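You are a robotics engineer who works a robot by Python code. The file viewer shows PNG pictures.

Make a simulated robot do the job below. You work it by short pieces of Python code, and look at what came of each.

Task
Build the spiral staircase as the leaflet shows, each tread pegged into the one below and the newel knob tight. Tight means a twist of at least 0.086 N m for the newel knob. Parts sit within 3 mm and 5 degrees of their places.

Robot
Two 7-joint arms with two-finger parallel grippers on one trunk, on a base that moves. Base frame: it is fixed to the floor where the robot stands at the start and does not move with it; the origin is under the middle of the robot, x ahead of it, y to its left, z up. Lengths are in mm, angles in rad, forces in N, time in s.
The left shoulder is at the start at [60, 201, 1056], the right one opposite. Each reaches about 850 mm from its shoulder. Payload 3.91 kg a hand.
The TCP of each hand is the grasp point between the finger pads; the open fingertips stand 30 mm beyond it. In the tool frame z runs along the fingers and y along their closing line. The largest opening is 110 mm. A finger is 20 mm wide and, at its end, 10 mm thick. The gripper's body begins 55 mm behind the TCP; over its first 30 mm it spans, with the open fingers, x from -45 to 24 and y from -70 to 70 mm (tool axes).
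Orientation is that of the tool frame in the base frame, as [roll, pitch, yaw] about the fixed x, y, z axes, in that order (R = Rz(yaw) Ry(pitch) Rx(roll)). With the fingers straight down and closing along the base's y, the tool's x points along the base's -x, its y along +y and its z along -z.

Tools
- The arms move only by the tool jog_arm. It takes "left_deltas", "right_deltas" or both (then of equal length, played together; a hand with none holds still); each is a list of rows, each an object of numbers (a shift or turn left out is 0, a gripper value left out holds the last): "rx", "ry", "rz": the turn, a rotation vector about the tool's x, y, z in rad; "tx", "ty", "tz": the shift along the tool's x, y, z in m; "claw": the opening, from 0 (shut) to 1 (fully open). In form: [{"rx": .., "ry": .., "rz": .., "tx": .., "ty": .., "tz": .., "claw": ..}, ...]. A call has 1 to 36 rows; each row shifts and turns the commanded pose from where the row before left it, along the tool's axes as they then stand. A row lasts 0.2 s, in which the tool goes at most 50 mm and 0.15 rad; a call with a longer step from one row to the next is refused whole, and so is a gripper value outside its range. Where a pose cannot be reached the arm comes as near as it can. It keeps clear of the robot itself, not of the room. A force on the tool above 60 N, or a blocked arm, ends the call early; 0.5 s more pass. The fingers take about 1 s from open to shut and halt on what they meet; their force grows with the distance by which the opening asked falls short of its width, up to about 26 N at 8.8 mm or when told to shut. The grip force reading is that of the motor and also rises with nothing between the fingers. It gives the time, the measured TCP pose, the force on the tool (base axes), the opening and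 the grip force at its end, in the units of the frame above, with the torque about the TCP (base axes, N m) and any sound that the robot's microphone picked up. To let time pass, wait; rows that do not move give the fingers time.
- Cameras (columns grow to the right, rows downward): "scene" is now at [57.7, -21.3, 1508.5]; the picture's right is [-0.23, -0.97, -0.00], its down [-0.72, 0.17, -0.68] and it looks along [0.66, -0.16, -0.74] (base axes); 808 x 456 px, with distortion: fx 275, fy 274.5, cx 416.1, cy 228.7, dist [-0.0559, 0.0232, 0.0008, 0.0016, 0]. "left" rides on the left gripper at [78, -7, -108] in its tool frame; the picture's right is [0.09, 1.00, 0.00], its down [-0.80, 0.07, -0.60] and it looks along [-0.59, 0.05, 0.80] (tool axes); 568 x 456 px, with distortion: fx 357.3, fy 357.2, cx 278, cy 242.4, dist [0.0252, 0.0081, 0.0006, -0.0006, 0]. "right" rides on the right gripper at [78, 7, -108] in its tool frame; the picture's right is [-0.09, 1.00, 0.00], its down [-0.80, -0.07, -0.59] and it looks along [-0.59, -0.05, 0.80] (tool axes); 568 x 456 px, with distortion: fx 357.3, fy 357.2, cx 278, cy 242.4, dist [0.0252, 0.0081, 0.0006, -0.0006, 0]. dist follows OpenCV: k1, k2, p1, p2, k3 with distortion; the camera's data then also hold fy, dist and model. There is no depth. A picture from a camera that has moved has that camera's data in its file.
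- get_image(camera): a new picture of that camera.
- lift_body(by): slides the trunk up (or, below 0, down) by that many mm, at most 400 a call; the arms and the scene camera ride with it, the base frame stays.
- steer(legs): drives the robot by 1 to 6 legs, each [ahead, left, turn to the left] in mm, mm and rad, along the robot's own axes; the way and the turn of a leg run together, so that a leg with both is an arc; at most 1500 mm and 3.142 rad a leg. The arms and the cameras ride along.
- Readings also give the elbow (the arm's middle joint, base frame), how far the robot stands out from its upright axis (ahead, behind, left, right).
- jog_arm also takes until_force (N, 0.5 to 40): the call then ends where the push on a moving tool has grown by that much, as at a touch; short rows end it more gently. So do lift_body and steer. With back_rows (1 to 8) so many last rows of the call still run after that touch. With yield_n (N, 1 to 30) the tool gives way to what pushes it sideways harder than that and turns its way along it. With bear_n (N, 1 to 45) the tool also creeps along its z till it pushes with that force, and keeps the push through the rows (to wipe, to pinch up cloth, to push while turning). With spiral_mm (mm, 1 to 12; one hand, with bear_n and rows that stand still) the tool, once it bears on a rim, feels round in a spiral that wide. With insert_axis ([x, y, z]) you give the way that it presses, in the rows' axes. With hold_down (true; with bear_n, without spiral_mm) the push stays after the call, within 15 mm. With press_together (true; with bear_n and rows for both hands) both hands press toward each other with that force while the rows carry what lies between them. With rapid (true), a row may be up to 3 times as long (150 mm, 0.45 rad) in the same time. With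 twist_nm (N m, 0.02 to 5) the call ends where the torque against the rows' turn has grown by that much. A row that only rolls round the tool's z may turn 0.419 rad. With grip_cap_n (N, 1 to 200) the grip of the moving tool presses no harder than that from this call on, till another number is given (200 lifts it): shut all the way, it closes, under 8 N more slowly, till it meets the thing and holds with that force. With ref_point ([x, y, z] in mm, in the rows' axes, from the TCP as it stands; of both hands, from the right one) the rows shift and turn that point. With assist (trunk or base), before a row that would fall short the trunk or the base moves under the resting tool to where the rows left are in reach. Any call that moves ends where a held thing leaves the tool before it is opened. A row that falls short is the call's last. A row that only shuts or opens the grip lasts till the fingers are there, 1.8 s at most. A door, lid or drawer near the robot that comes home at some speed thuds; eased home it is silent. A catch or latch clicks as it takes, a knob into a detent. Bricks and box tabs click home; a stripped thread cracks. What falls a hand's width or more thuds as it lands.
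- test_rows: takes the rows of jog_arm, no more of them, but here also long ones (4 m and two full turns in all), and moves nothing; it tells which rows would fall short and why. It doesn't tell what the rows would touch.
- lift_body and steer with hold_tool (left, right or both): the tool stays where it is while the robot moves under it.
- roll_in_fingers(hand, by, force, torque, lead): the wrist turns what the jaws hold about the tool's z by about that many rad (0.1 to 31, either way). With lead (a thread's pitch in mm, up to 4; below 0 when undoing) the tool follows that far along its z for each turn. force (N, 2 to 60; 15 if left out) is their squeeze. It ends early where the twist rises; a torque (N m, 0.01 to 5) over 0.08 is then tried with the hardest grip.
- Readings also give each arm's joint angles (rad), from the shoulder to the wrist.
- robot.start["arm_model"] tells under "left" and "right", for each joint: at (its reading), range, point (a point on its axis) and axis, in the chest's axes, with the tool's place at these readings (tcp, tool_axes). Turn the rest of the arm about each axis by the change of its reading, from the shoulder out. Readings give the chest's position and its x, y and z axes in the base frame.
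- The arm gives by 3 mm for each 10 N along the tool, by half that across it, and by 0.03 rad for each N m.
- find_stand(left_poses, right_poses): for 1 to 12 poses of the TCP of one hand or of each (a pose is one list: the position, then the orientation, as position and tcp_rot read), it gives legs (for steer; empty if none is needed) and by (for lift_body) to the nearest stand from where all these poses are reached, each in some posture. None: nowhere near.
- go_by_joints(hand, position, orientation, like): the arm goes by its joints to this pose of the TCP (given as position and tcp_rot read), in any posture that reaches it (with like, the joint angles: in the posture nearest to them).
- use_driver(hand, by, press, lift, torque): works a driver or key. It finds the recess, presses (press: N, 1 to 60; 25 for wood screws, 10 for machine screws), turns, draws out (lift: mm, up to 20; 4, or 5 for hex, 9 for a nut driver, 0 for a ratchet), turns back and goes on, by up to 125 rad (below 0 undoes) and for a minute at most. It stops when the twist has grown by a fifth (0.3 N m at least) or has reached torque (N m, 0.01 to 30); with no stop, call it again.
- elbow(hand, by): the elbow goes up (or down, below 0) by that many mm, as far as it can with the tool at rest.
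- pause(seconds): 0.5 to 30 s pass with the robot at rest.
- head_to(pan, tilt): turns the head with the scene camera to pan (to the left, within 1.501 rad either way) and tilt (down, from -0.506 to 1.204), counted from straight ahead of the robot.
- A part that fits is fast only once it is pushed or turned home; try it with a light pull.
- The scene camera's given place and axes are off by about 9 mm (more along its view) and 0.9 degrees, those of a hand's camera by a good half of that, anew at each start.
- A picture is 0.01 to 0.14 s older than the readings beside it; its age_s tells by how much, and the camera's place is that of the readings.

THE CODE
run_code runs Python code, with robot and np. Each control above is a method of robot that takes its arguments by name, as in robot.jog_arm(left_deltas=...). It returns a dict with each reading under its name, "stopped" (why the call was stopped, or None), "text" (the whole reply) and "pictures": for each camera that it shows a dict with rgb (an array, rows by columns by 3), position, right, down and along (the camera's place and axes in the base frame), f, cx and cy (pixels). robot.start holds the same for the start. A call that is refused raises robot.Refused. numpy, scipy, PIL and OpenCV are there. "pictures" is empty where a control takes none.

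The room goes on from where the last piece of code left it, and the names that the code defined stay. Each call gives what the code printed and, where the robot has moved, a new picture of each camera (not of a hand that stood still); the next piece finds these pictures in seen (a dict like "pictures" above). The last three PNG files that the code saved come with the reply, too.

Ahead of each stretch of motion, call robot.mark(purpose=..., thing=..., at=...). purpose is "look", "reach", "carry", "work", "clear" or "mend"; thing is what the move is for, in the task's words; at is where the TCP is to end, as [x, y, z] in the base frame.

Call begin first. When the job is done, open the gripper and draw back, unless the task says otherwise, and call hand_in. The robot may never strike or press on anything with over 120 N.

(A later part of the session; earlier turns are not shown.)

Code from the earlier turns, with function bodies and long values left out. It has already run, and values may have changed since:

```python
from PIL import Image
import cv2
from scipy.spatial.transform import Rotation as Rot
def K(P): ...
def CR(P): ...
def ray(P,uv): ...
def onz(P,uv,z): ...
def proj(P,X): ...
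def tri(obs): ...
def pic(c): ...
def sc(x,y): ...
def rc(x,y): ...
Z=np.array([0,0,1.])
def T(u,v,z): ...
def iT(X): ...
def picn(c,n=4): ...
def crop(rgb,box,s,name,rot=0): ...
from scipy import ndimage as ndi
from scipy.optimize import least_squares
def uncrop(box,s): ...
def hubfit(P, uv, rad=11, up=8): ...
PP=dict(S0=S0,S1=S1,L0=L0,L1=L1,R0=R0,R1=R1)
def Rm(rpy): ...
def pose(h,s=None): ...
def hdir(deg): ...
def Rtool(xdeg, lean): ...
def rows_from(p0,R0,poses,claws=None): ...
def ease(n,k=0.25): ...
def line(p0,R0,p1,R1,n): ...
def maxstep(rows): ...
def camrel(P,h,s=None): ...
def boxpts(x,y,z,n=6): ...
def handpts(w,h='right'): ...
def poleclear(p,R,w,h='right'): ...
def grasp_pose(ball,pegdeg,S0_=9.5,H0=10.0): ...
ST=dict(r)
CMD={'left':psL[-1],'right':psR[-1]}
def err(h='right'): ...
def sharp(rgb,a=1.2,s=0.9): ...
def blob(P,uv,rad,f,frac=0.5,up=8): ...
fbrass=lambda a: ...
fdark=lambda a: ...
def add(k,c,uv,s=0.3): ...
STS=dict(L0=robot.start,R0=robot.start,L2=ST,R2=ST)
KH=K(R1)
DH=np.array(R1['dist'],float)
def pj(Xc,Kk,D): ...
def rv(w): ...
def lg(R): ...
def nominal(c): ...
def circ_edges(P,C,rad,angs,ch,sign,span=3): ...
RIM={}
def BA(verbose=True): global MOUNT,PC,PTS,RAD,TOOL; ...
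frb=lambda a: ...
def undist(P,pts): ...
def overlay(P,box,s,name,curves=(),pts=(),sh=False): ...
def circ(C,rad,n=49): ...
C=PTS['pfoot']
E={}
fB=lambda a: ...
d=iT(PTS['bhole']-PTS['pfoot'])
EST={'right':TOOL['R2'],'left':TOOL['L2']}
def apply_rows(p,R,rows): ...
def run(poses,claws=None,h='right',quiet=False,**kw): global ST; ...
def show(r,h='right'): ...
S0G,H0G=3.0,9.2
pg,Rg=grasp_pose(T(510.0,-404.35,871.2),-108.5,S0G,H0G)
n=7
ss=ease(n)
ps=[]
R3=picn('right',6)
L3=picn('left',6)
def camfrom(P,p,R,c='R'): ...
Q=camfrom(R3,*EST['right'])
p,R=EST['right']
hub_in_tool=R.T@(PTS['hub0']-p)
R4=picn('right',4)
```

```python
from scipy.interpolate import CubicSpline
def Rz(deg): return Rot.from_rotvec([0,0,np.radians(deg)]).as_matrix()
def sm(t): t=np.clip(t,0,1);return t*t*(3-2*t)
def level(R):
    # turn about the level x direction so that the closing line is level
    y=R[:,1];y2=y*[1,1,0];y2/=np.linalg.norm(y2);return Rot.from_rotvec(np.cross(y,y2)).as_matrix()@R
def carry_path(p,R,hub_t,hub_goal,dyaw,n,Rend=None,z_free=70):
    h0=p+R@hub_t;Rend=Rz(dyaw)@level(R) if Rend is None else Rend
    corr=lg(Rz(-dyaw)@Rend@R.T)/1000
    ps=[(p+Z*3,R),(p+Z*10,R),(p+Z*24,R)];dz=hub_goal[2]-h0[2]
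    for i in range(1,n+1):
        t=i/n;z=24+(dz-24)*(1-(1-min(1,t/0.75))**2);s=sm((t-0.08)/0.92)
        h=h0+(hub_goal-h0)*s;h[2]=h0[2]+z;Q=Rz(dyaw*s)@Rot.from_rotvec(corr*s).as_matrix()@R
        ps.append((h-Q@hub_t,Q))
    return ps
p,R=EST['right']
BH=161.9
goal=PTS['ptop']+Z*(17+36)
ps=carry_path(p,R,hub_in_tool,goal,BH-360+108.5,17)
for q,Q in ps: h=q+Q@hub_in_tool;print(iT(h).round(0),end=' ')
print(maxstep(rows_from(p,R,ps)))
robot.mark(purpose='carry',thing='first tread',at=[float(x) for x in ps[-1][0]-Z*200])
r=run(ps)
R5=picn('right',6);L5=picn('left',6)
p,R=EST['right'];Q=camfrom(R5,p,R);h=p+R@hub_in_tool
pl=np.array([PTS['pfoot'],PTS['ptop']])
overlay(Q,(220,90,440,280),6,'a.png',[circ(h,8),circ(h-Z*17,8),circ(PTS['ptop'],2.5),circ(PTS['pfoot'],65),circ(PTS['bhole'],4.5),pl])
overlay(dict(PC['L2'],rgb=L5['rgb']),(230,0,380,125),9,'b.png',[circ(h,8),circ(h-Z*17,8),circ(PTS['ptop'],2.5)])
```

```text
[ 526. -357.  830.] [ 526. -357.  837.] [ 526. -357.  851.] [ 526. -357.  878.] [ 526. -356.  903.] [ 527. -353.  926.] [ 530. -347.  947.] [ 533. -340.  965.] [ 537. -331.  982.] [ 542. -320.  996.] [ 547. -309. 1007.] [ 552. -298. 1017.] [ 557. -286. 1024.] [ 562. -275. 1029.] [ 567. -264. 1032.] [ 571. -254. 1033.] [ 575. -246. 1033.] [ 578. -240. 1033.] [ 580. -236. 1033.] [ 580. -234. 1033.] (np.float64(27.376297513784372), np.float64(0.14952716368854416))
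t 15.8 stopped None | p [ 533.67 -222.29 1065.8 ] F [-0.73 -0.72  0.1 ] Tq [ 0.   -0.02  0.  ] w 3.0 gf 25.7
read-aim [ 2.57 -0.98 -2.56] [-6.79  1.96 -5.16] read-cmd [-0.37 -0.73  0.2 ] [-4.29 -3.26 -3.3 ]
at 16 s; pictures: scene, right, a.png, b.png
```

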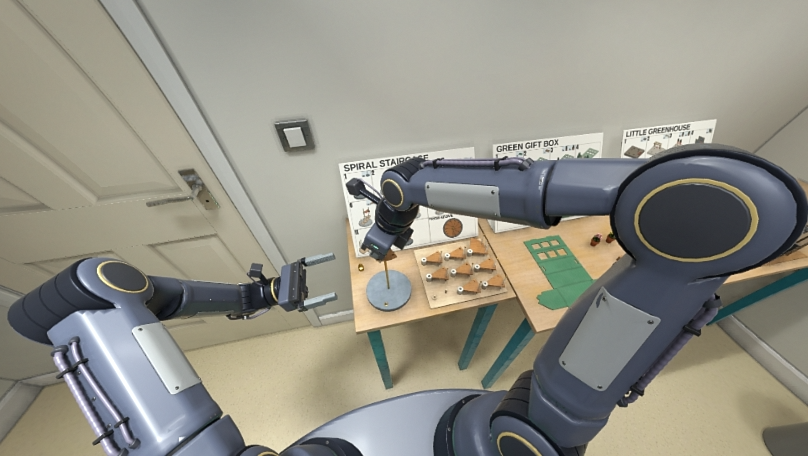

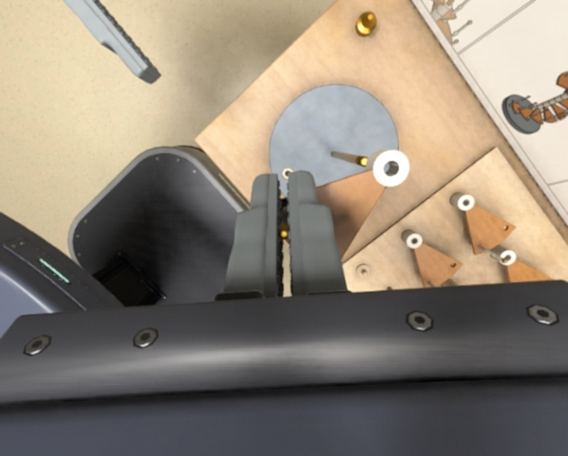

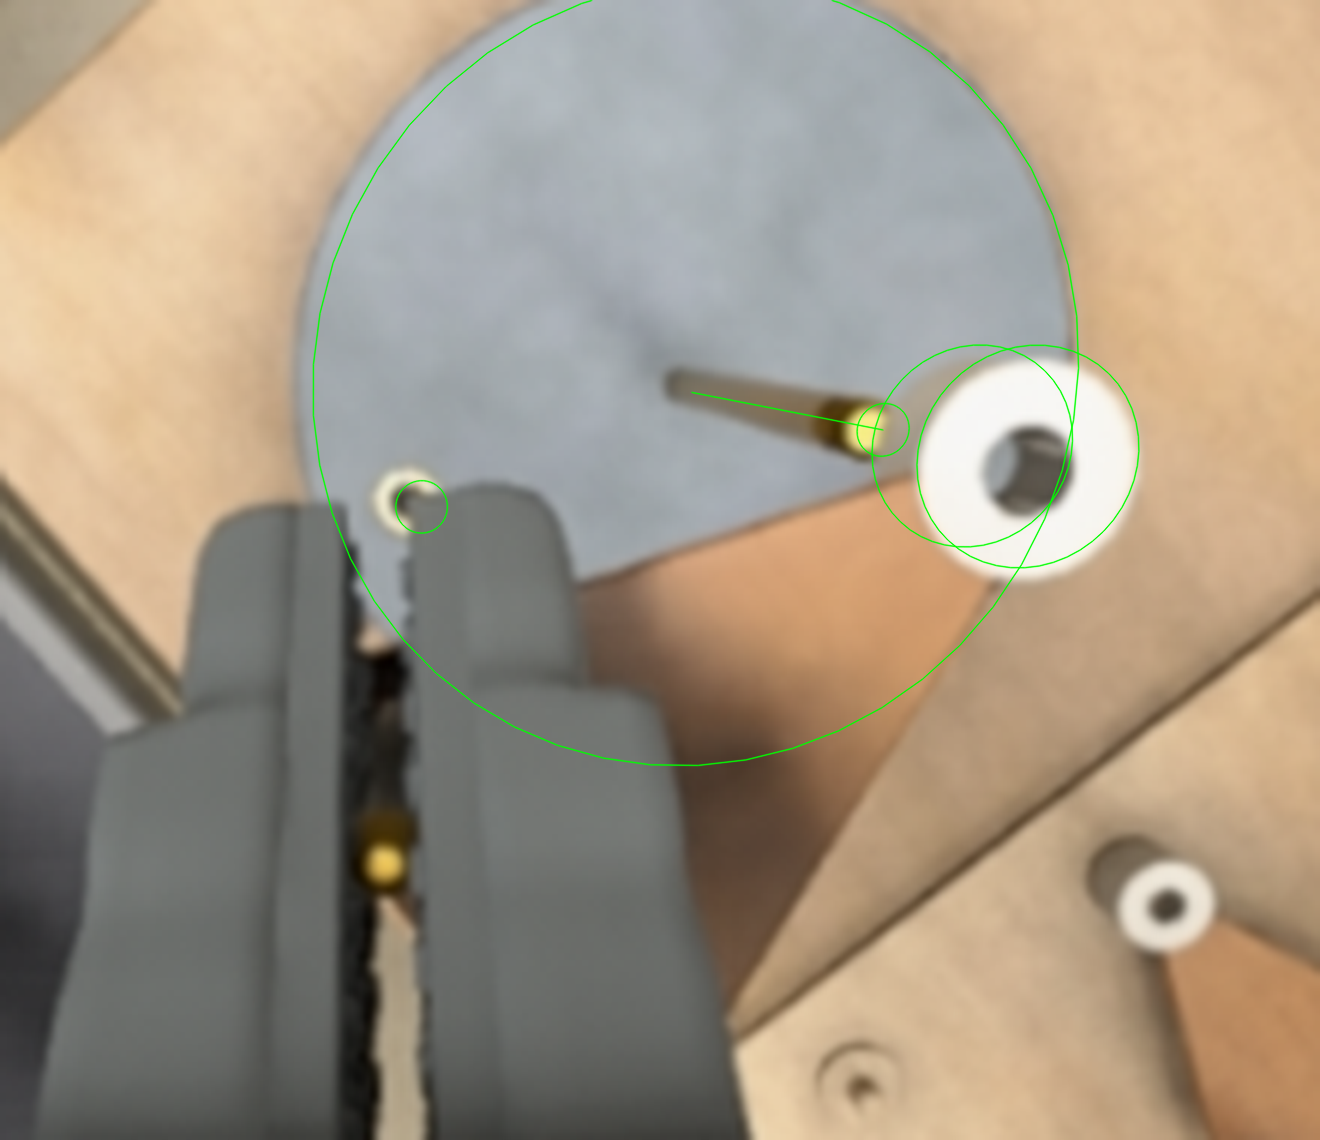

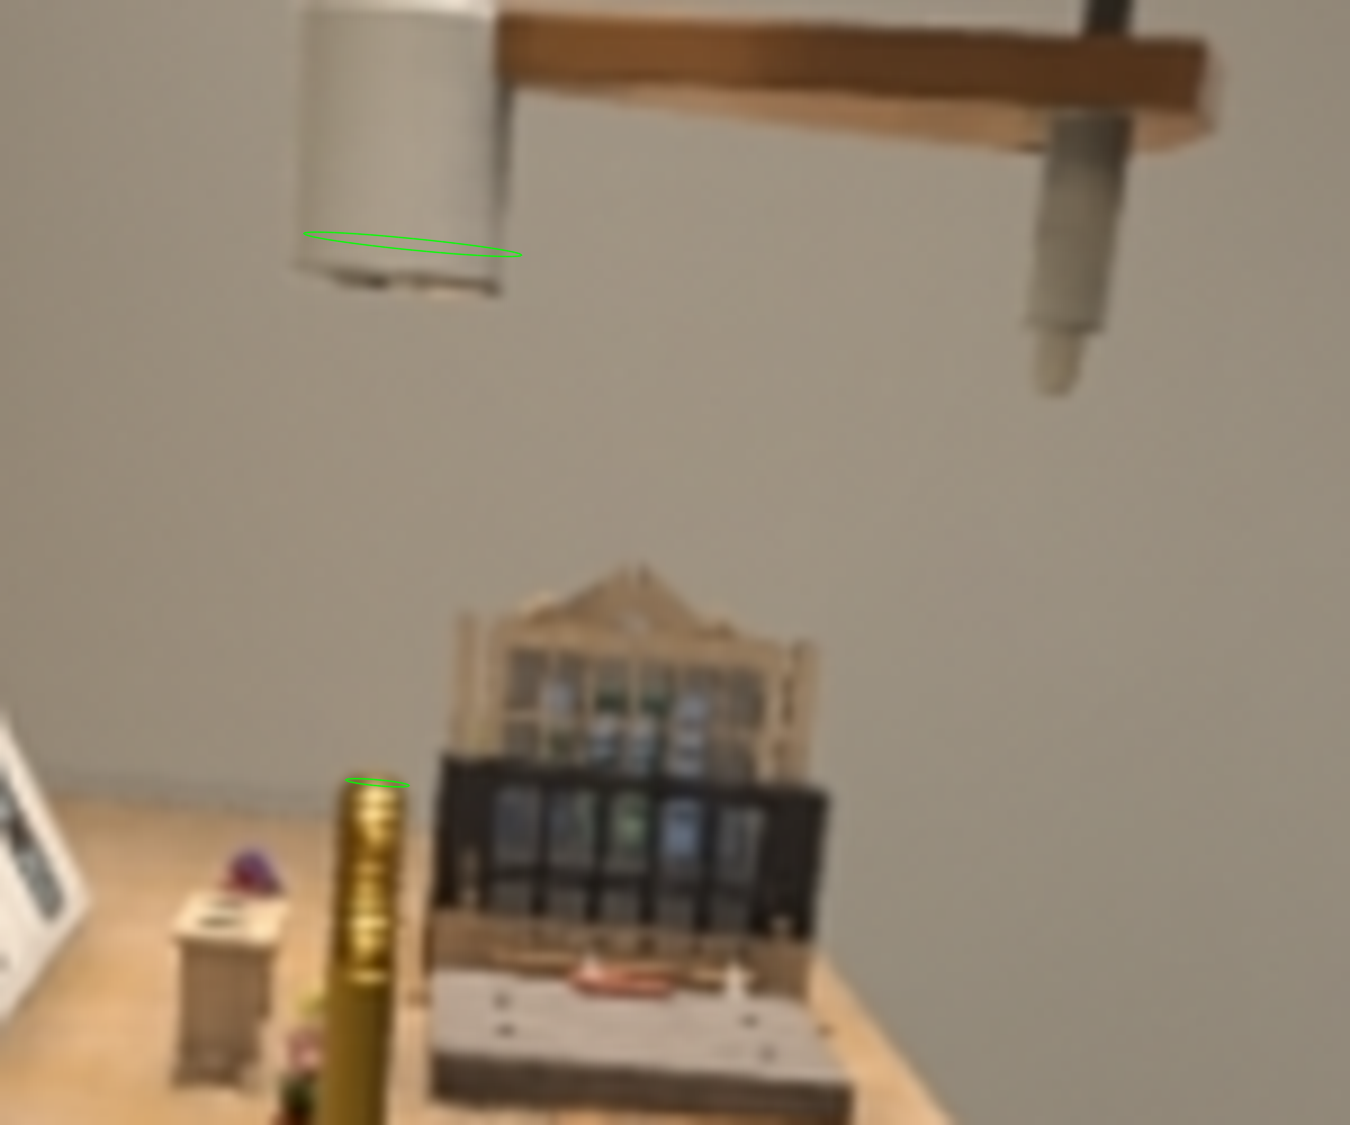

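```python
def sideview(P,C,x0,x1,z0,z1,s):
    # picture laid onto the upright plane through C that faces the camera; x to the picture's right
    d=(C-P['position'])*[1,1,0];d/=np.linalg.norm(d);e=np.cross(d,Z)
    xs=np.arange(x0,x1,1/s);zs=np.arange(z1,z0,-1/s);Xg,Zg=np.meshgrid(xs,zs)
    X=(C*[1,1,0])+Xg.reshape(-1,1)*e+Zg.reshape(-1,1)*Z
    q=pj((X-P['position'])@CR(P).T,K(P),P['dist']).reshape(*Xg.shape,2).astype(np.float32)
    return cv2.remap(np.asarray(P['rgb'],np.float32),q[...,0],q[...,1],cv2.INTER_CUBIC),xs,zs,e
def saveside(im,xs,zs,name,vx=(),hz=(),gain=1):
    a=np.clip((im-im.mean())*gain+im.mean(),0,255).astype(np.uint8).copy();s=1/(xs[1]-xs[0])
    for x in vx:
        for y in range(0,a.shape[0],12): cv2.line(a,(int(round((x-xs[0])*s)),y),(int(round((x-xs[0])*s)),y+3),(0,255,0),1)
    for z in hz:
        for x in range(0,a.shape[1],12): cv2.line(a,(x,int(round((zs[0]-z)*s))),(x+3,int(round((zs[0]-z)*s))),(0,255,255),1)
    for z in range(int(np.ceil(zs[-1]/5)*5),int(zs[0]),5):
        y=int(round((zs[0]-z)*s));cv2.line(a,(0,y),(8,y),(255,0,0),1);cv2.putText(a,str(z),(10,y+4),0,.4,(255,0,0))
    for x in range(int(np.ceil(xs[0]/5)*5),int(xs[-1]),5):
        c=int(round((x-xs[0])*s));cv2.line(a,(c,0),(c,8),(255,0,0),1);cv2.putText(a,str(x),(c-8,22),0,.4,(255,0,0))
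    Image.fromarray(a).save(name)
def edges_at(im,xs,zs,za,zb,guess,win=1.8):
    m=(zs<=zb)&(zs>=za);pr=im[m].mean(0);g=np.linalg.norm(np.gradient(ndi.gaussian_filter1d(pr,2,axis=0),axis=0),axis=1);out=[]
    for x in guess:
        k=np.where(abs(xs-x)<win)[0];i=k[np.argmax(g[k])];out.append(xs[i])
    return np.array(out)
L5=picn('left',16);QL=dict(PC['L2'],rgb=L5['rgb'])
im,xs,zs,eL=sideview(QL,PTS['ptop'],-16,62,955,1034,14);print(iT(eL))
saveside(im,xs,zs,'a.png',vx=(-8,8,-2.5,2.5),gain=1.6)
for za in(1016,1020,1024): e=edges_at(im,xs,zs,za,za+3,(-8.5,7));print('hub',za,e,e.mean())
for za in(956,961,968,974): e=edges_at(im,xs,zs,za,za+3,(-2.5,2.5));print('pole',za,e,e.mean())
for za in(1013,1016,1019,1022): e=edges_at(im,xs,zs,za,za+2,(46.5,52));print('leg',za,e,e.mean())
PP['R5']=R5;STS['R5']=ST;r5=uncrop((220,90),6)
add('hub6','R5',hubfit(R5,(464,201),13)[0],.25);add('hub3','R5',hubfit(R5,r5(1166,906),13)[0],.25)
add('bhole','R5',r5(408,501),.4);add('ptop','R5',r5(869,430),.5);add('pfoot','R5',r5(680,384),.5);add('trayBL','R5',(498,148),.8)
crop(R5['rgb'],(320,135,420,195),14,'b.png');crop(R5['rgb'],(340,0,540,280),5,'c.png')
```

```text
[-1. -0.  0.]
hub 1016 [-8.64  6.71] -0.9642857142857677
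hub 1020 [-8.71  6.71] -1.0000000000000533
hub 1024 [-8.79  5.21] -1.785714285714337
pole 956 [-2.57  2.57] -5.684341886080802e-14
pole 961 [-3.36  2.57] -0.3928571428571983
pole 968 [-2.93  4.29] 0.6785714285713693
pole 974 [-2.93  4.29] 0.6785714285713693
leg 1013 [46.71 50.79] 48.74999999999977
leg 1016 [45.57 51.43] 48.49999999999977
leg 1019 [45.36 51.36] 48.357142857142634
leg 1022 [45.36 51.43] 48.39285714285691
at 16 s; pictures: a.png, b.png, c.png
```

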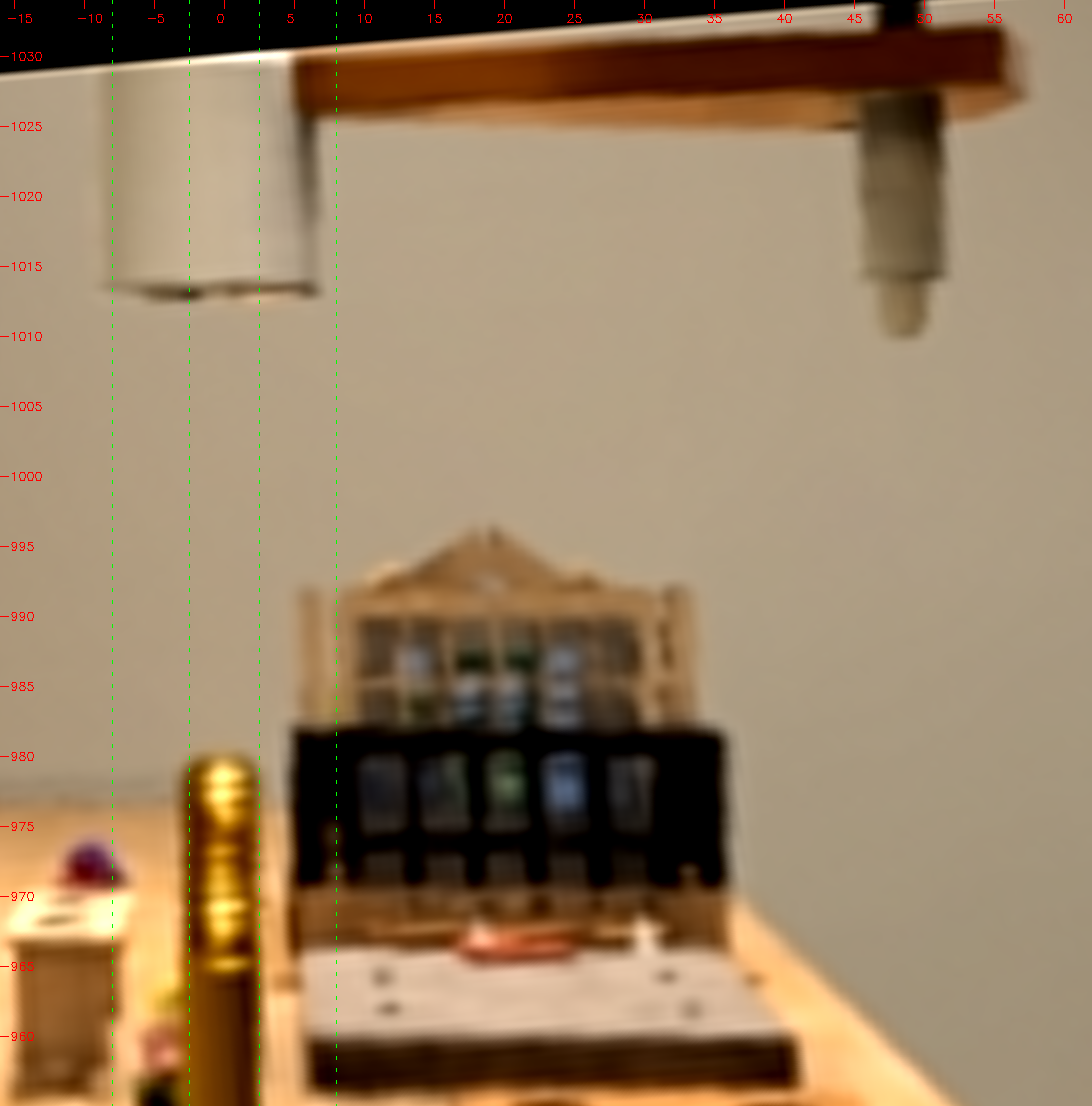

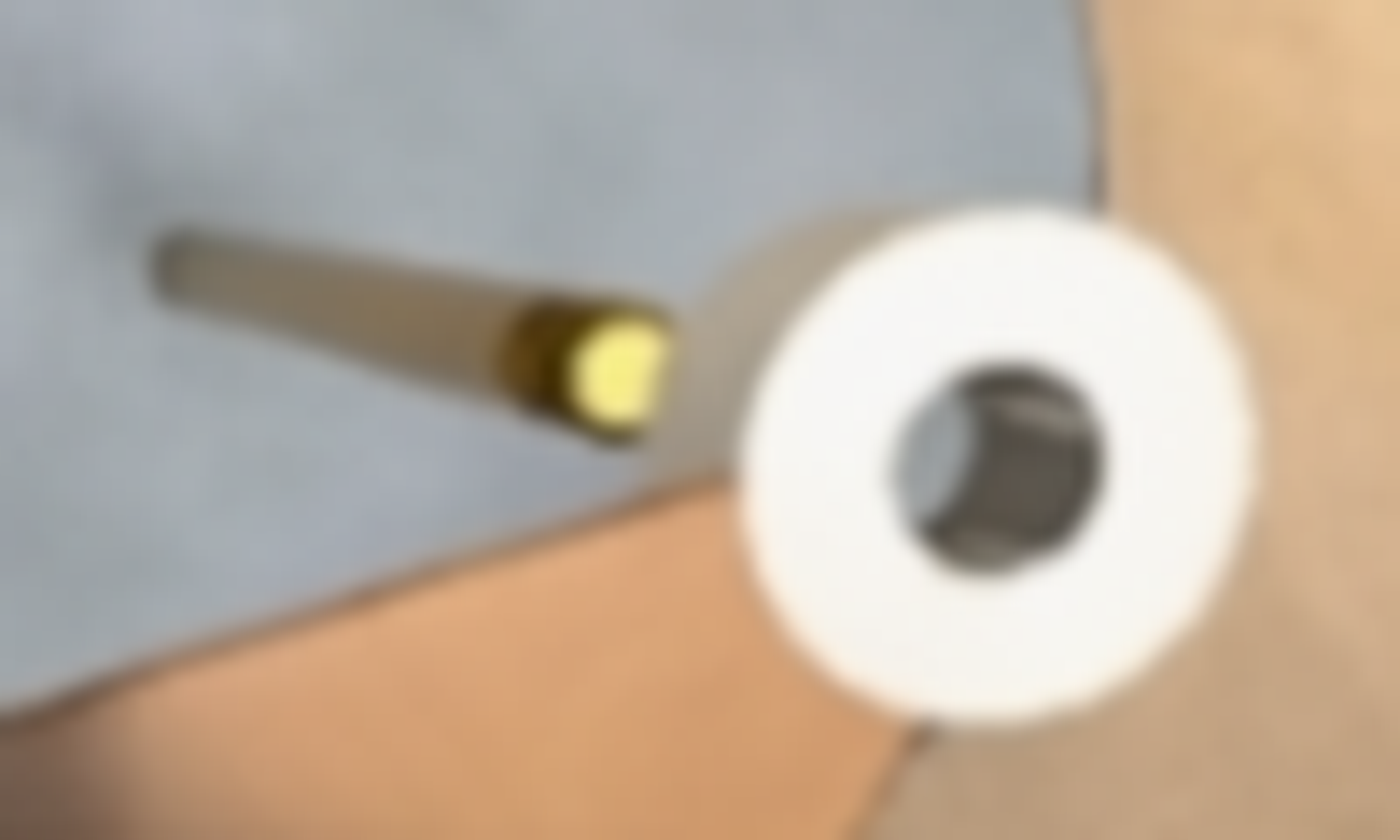

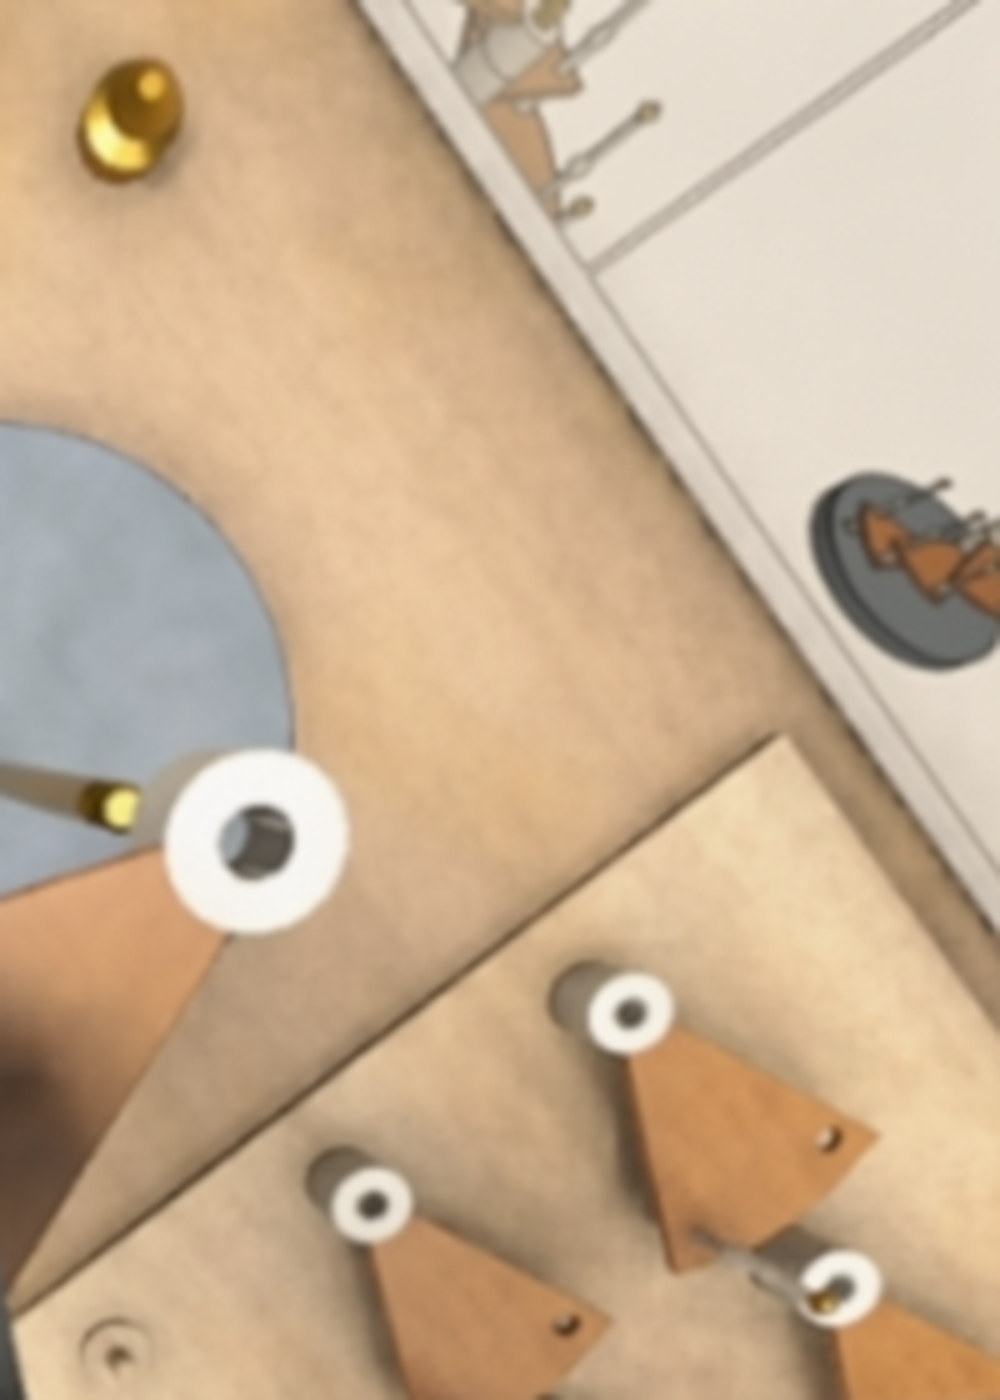

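```python
b5=uncrop((320,135),14);c5=uncrop((340,0),5)
add('ptop','R5',b5(622,372),.25);add('pfoot','R5',b5(186,266),.4);add('trayBL','R5',c5(780,733),.6)
add('hole6','R5',c5(828,1138),.4);add('hole3','R5',c5(567,1323),.4);add('ball6','R5',c5(824,1299),.4)
add('ktop','R5',c5(153,84),.5);add('ktop','L1',uncrop((215,170),16)(380,555),.5)
BA(False);C=PTS['pfoot']
E['R5']=np.vstack([circ_edges(PC['R5'],C,65,np.r_[-10:150:5],frb,1,3)])
print(np.round([np.linalg.norm((onz(PC['R5'],q,C[2])-C)[:2]) for q in E['R5']],1))
RIM['R5']=(undist(R5,E['R5']),0.8)
BA()
for k in('hub0','ptop','pfoot','bhole','ktop'): print(k,iT(PTS[k]))
p,R=TOOL['R5'];print('tool-cmd',iT(p-CMD['right'][0]),iT(lg(R@CMD['right'][1].T)))
uvh=hubfit(R5,(391,167),24)[0];print(uvh)
for z in(1029.5,1030.3,1031): h=onz(PC['R5'],uvh,z);print(iT(h-PTS['ptop']),R.T@(h-p))
print('grasp',hub_in_tool,'rod',iT(p+R@np.array([6.06,0,-7.5])-PTS['bhole']))
```

```text
[65.6 65.6 65.6 65.5 65.5 65.6 65.7 65.7 65.7 65.6 65.6 65.8 65.7 65.7 65.7 65.8 65.9 65.9 65.8 65.9 66.  65.9 65.9 65.9 65.9 65.9 66.  66.  65.8
 66.  65.9 65.9]
cost 126.6 426 rad 65.61824662353355
L [ 4.33  2.05 -1.39  0.53  7.99  0.01] [0.43 0.33 0.61 1.28 1.15 1.43]
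R [-2.83 -1.76  0.78  0.8   7.44 -2.67] [0.28 0.24 0.37 1.17 1.14 1.29]
S [  1.84  -0.72 -11.42  -3.15  -0.53   4.82] [3.14 3.22 2.3  3.96 3.8  2.98]
S0 rms 0.20 {}
S1 rms 0.24 {}
L0 rms 0.57 {'trayFL': [-1.1, 0.4]}
L1 rms 0.28 {}
R0 rms 0.38 {}
R1 rms 0.25 {}
L2 rms 0.33 {}
R2 rms 0.27 {}
R3 rms 0.36 {}
R5 rms 0.22 {}
fL rms 0.53 {}
fR rms 0.78 {3: [-0.3, 1.1]}
rimL2 rms 0.20 {}
rimL1 rms 0.30 {}
rimR1 rms 0.17 {}
rimR2 rms 0.17 {}
rimR5 rms 0.12 {}
hub0 [ 525.72 -356.77  826.94]
ptop [ 580.39 -234.41  979.61]
pfoot [ 580.47 -234.43  815.22]
bhole [ 532.98 -218.93  815.47]
ktop [ 679.29 -163.01  824.  ]
tool-cmd [-1.16 -0.46  0.07] [-4.32 -2.96 -3.43]
(390.8708553314209, 167.58396339416504)
[ 1.25 -1.88 49.89] [ 2.96 47.7  40.07]
[ 1.12 -1.7  50.69] [ 3.31 47.49 39.35]
[ 1.01 -1.54 51.39] [ 3.62 47.31 38.72]
grasp [ 3.83 47.59 40.04] rod [  1.62  -0.71 259.38]
at 16 s; pictures: none, as the robot has not moved
```

```python
def hub_move(hub_t,goal,Rgoal,n,k=0.6):
    p,R=EST['right'];h0=p+R@hub_t;w=lg(Rgoal@R.T)/1000;ps=[]
    for s in ease(n):
        a=min(1,s/k);h=h0+(goal-h0)*a;h[2]=h0[2]+(goal[2]-h0[2])*s;Q=Rot.from_rotvec(w*a).as_matrix()@R;ps.append((h-Q@hub_t,Q))
    return ps
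def yaw_of(R): x=iT(R[:,0]);return np.degrees(np.arctan2(x[1],x[0]))
def lean_of(R): return np.degrees(np.arcsin(R[2,0]))
EST['right']=TOOL['R5'];p,R=EST['right']
PT=PTS['ptop'].copy();PF=PTS['pfoot'].copy()
h=onz(PC['R5'],uvh,1030.3);hub_t=R.T@(h-p)
LG=lean_of(TOOL['R3'][1]);print(LG,lean_of(R),yaw_of(R))
Rgoal=Rtool(yaw_of(R)+1.3,LG)
r=run(hub_move(hub_t,PT+Z*(17+3.5),Rgoal,6))
def look_top(z0=960,z1=1012):
    global QL,QR,Rr_
    Lx=picn('left',12);Rr_=picn('right',6);QL=dict(PC['L2'],rgb=Lx['rgb'])
    im,xs,zs,eL=sideview(QL,PT,-20,60,z0,z1,14);saveside(im,xs,zs,'a.png',vx=(-7.8,7.8,-2.6,2.6),gain=1.4)
    p,R=EST['right'];QR=camfrom(Rr_,p,R);h=p+R@hub_t
    overlay(QR,(270,95,430,215),8,'b.png',[circ(h,8),circ(PF,65.6),circ(PTS['bhole'],4.5),np.array([PF,PT])])
    return im,xs,zs
im,xs,zs=look_top()
```

```text
21.640176630358773 21.24519134368711 53.846022327102155
t 17.3 stopped None | p [ 530.58 -220.02 1036.5 ] F [0.51 0.68 0.3 ] Tq [ 0.01  0.01 -0.01] w 3.0 gf 26.1
read-aim [-0.79  1.68  1.04] [-0.01  2.95  2.47] read-cmd [-1.85  1.1   1.1 ] [-4.33 -0.02 -0.95]
at 17 s; pictures: scene, right, a.png, b.png
```

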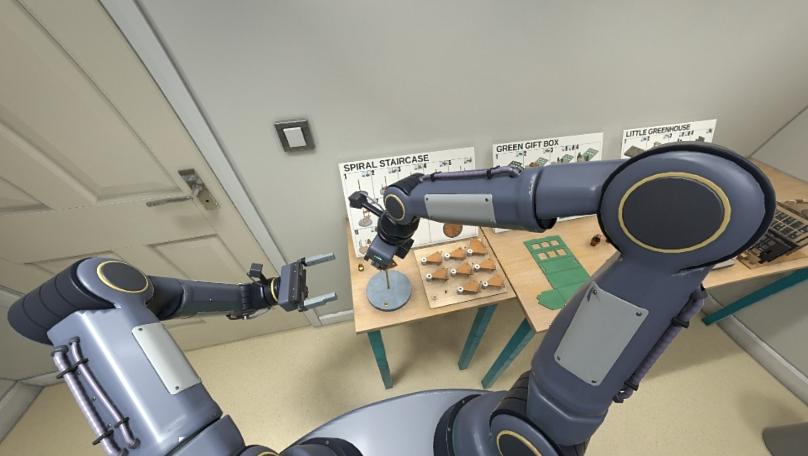

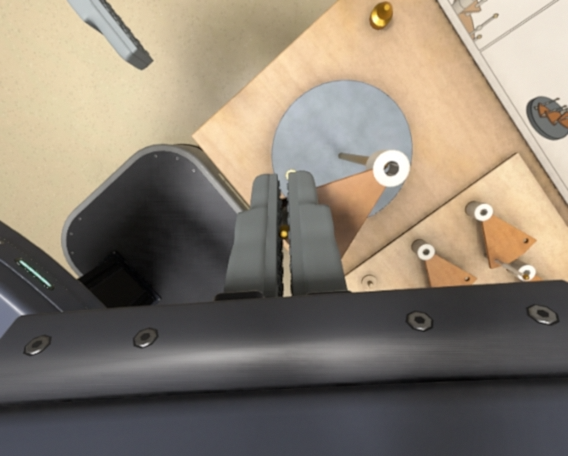

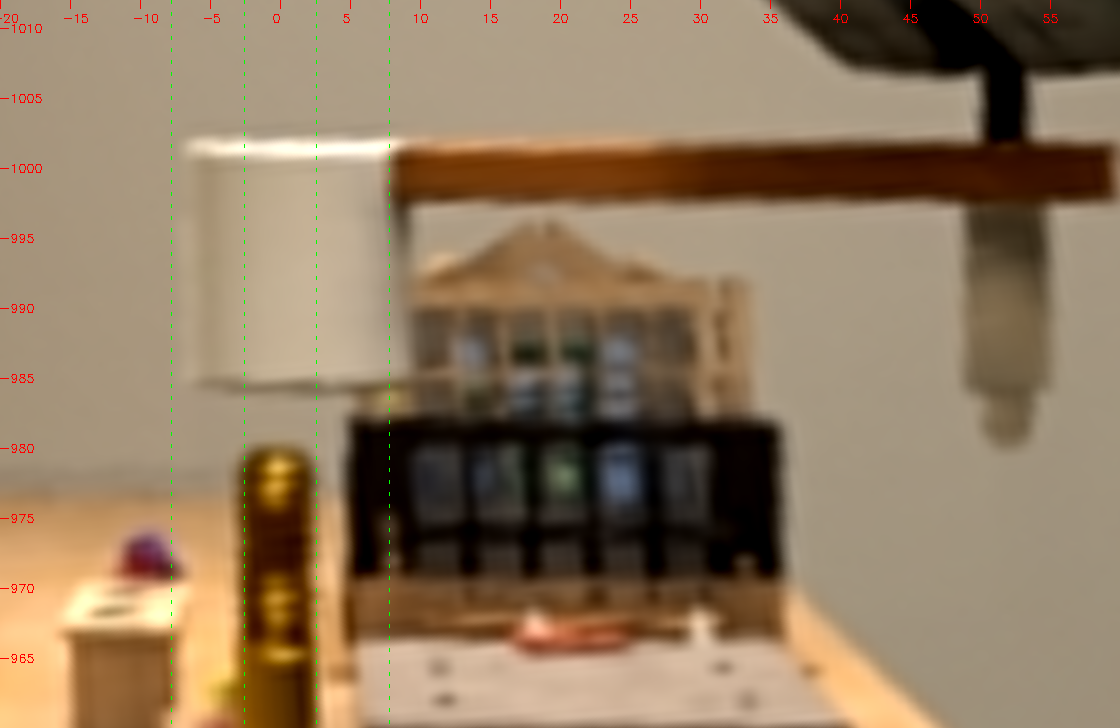

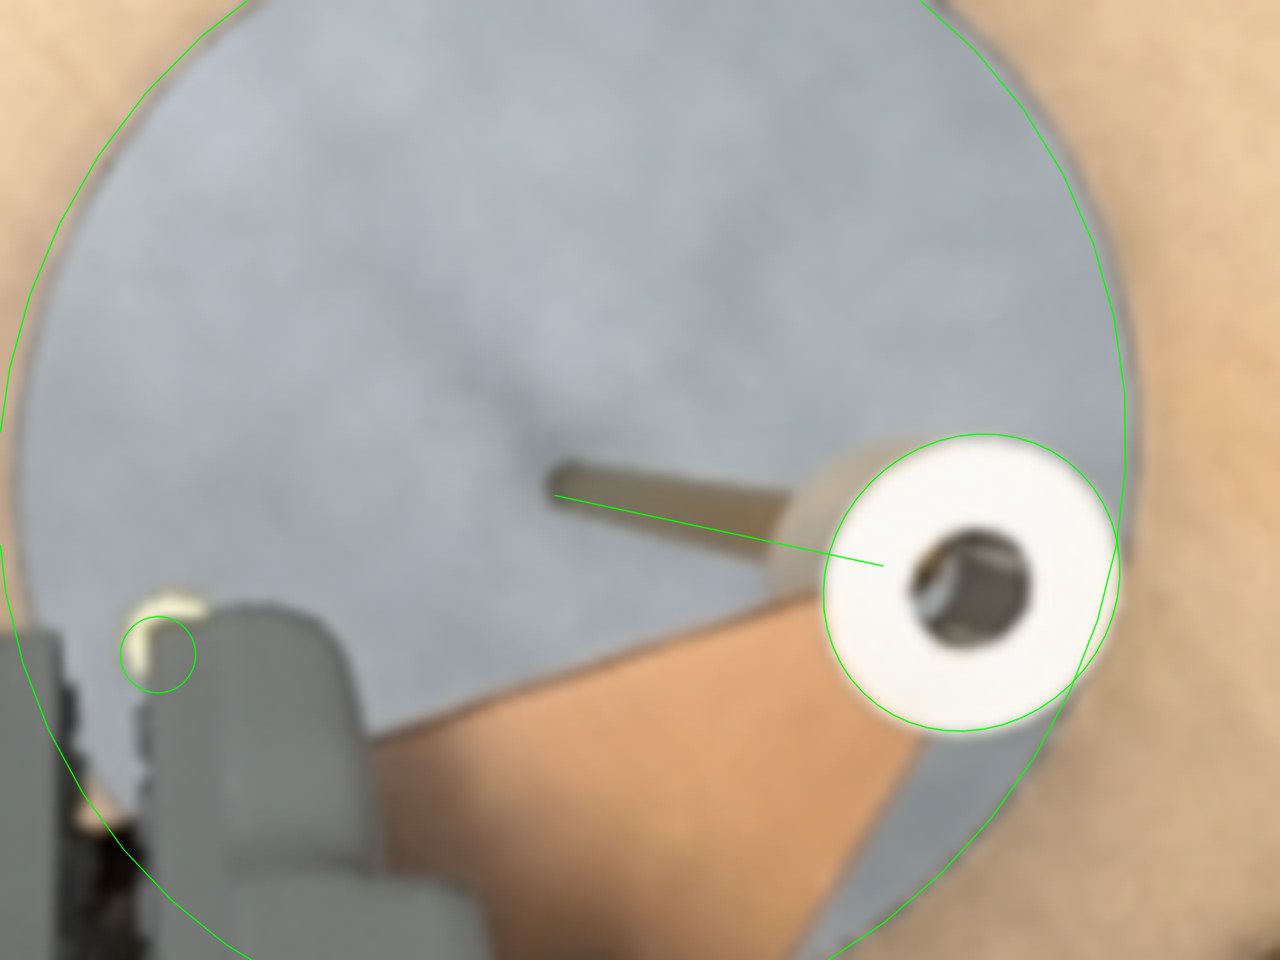

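```python
from matplotlib.path import Path as MPath
```

```text
Traceback (most recent call last):
  File "code23", line 2, in <module>
    from matplotlib.path import Path as MPath
ModuleNotFoundError: No module named 'matplotlib'
at 17 s; pictures: none, as the robot has not moved
```

```python
def inpoly(poly,q): return cv2.pointPolygonTest(np.array(poly,np.float32),(float(q[0]),float(q[1])),True)
HANDPOLY=[(0,300),(213,290),(228,270),(236,208),(250,170),(312,166),(320,200),(334,204),(350,286),(568,276),(568,456),(0,456)]
def tread_poly(Q,h,peg,span=36):
    pts=[h+hdir(a)*58 for a in np.linspace(peg-7,peg+span+7,8)]
    return proj(Q,np.array([h]+pts))
def hub_hull(Q,h): return cv2.convexHull(proj(Q,np.vstack([circ(h,8.2,24),circ(h-Z*17,8.2,24)])).astype(np.float32))[:,0]
def pole_mid(Q,zs_,polys):
    img=cv2.GaussianBlur(np.asarray(Q['rgb'],np.float32),(0,0),0.5);out=[]
    for z in zs_:
        X=PF+(PT-PF)*(z-PF[2])/(PT[2]-PF[2]);q=proj(Q,[X,X+Z]);t=q[1]-q[0];t/=np.linalg.norm(t);n=np.array([t[1],-t[0]])
        hw=2.6*357/((X-Q['position'])@Q['along']);s=np.arange(-hw-5,hw+5,.1);xy=q[0]+s[:,None]*n
        if any(inpoly(pl,a)>-1.5 for pl in polys for a in(q[0],q[0]+n*(hw+1),q[0]-n*(hw+1))): continue
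        v=np.array([ndi.map_coordinates(img[...,c],[xy[:,1],xy[:,0]],order=3) for c in range(3)]).T
        g=np.gradient(v[:,2]);k=int(round(2*hw/.1));sc_=-g[:-k]+g[k:];i=int(np.argmax(sc_))
        a=max(0,i-8)+np.argmin(g[max(0,i-8):i+9]);b=i+k-8+np.argmax(g[i+k-8:i+k+9])
        if -g[a]>.5 and g[b]>.5: out.append((X,q[0]+n*(s[a]+s[b])/2,n))
    return out
def side_hub(QL,zb):
    # hub's middle (x, right in the picture) and its underside's height, and the pole's middle
    im,xs,zs,eL=sideview(QL,PT,-20,20,zb-8,zb+22,14)
    return im,xs,zs,eL
TRAY=set(range(1,9));BUILT=[]
def locate(P,st,hubz=None,hubx=None,peg=None,span=36,extra=(),ptop_uv=None,draw=True,box=(220,40,460,280)):
    p0,R0=pose('right',st);N=nominal('R');p,R=p0.copy(),R0.copy()
    uv=hubfit(P,proj(camfrom(P,p,R),p+R@hub_t)[0],24)[0];ht=hub_t.copy()
    eL=np.cross((PT-PC['L2']['position'])*[1,1,0],Z);eL/=np.linalg.norm(eL)
    for it in range(2):
        Q=camfrom(P,p,R);h=p+R@ht
        polys=[HANDPOLY,tread_poly(Q,h,peg,span),hub_hull(Q,h)]
        low=[tread_poly(Q,hh,pg_) for hh,pg_ in BUILT]
        rim=np.array([q for q in circ_edges(Q,PF,RAD,np.arange(0,360,4.),frb,1,3.5 if it==0 else 2) if all(inpoly(pl,q)<-3 for pl in polys+low)])
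        zlo=BUILT[-1][0][2] if BUILT else PF[2]
        pm=pole_mid(Q,np.arange(zlo+8,PT[2]-2,4.),polys)
        pts=list(extra)
        for i in TRAY:
            q=proj(Q,PTS['hub%d'%i])[0]
            if 15<q[0]<553 and 15<q[1]<440 and all(inpoly(pl,q)<-13 for pl in polys+low):
                try:
                    u_,wh=hubfit(P,q,14)
                    if np.hypot(*(np.array(u_)-q))<3 and wh[0]>.72*wh[1]: pts.append((PTS['hub%d'%i],u_,.35))
                except Exception: pass
        if ptop_uv is not None: pts.append((PT,ptop_uv,.2))
        rr=undist(P,rim) if len(rim) else None
        def f(x):
            p=p0+x[:3];R=rv(x[3:6])@R0;ht=hub_t+x[6:];c=p+R@MOUNT['R'][0];M=MOUNT['R'][1]@R.T;h=p+R@ht
            pr=lambda X:pj((np.atleast_2d(X)-c)@M.T,KH,DH)
            rb=lambda e:e/(1+(e/2)**2)**.3
            res=[x[:3]/.8,x[3:6]/1.6,(p+R@N[0]-P['position'])/.8,lg(CR(P).T@N[1]@R.T)/1.6,x[6:]/.6,(pr(h)[0]-uv)/.15]
            if rr is not None:
                d=rr@M;q=c+d*((PF[2]-c[2])/d[:,2])[:,None];res.append(rb((np.hypot(*(q-PF)[:,:2].T)-RAD)/.5))
            if pm: res.append(rb(np.array([(pr(X)[0]-q)@n for X,q,n in pm])/.4))
            for X,q,s in pts: res.append(rb((pr(X)[0]-q)/s))
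            if hubz is not None: res.append([(h[2]-hubz)/.25])
            if hubx is not None: res.append([((h-PT)@eL-hubx)/.15])
            return np.concatenate([np.ravel(a) for a in res])
        s=least_squares(f,np.zeros(9),method='lm');x=s.x;p=p0+x[:3];R=rv(x[3:6])@R0;ht=hub_t+x[6:]
    Q=camfrom(P,p,R);h=p+R@ht
    print('hub-pole',iT(h-PT),'hub z %.1f'%h[2],'in hand',ht,'chi2 %.0f/%d'%(2*s.cost,len(s.fun)),'rim',len(rim),'pole',len(pm),'pts',len(pts),'fit-read',iT(x[:3]),iT(x[3:6]))
    if draw: overlay(Q,box,5,'b.png',[circ(h,8),circ(PF,RAD),np.array([PF,PT]),circ(PT,2.5)],list(rim)+[q for X,q,n in pm]+[q for X,q,s in pts])
    return p,R,ht,Q
print(edges_at(im,xs,zs,994,997,(-6.5,9.2)),edges_at(im,xs,zs,998,1001,(-6.5,8)),edges_at(im,xs,zs,961,964,(-2.6,2.6),1))
p,R,ht,Q=locate(Rr_,ST,hubz=1001.7,peg=162)
```

```text
[-5.93  9.36] [-5.93  7.79] [-3.5  2.5]
hub-pole [-1.37  0.4  22.08] hub z 1001.7 in hand [ 3.34 47.51 39.27] chi2 14/107 rim 57 pole 28 pts 2 fit-read [-0.52 -1.43  0.61] [0.13 0.18 0.8 ]
at 17 s; pictures: b.png
```

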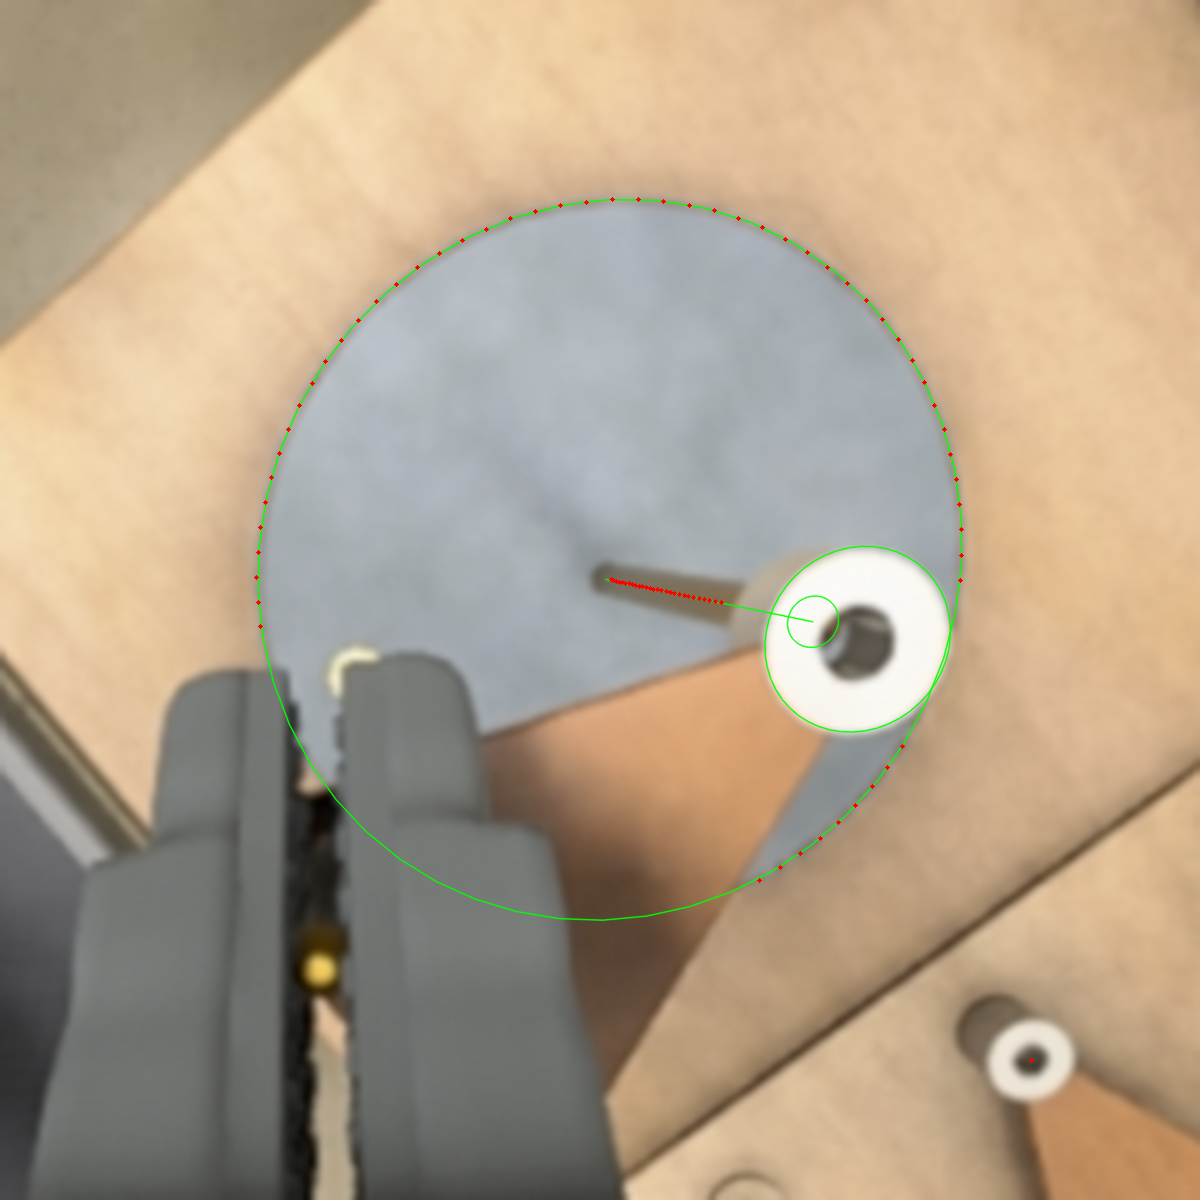

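```python
EST['right']=(p,R);hub_t=ht;YAW=yaw_of(Rgoal)
r=run(hub_move(hub_t,PT+Z*(17+2.0),R,3))
im,xs,zs=look_top()
p,R,ht,Q=locate(Rr_,ST,peg=162,draw=False)
print(r['right_joint angles'])
```

```text
t 18.3 stopped None | p [ 531.65 -220.65 1032.6 ] F [ 0.38 -0.11  0.2 ] Tq [ 0.02 -0.03 -0.03] w 3.0 gf 26.1
read-aim [ 0.22  1.2  -1.44] [ 0.69 -0.75 -2.8 ] read-cmd [-2.15  0.86  0.28] [-3.51 -0.59 -2.95]
hub-pole [ 0.57  0.51 18.08] hub z 997.7 in hand [ 3.28 47.52 39.24] chi2 11/106 rim 57 pole 28 pts 2 fit-read [ 0.32 -0.63  0.42] [-0.15 -1.08  2.25]
[-0.461, 0.351, 0.016, 1.906, -0.197, 0.721, 2.751]
at 18 s; pictures: scene, right, a.png, b.png
```

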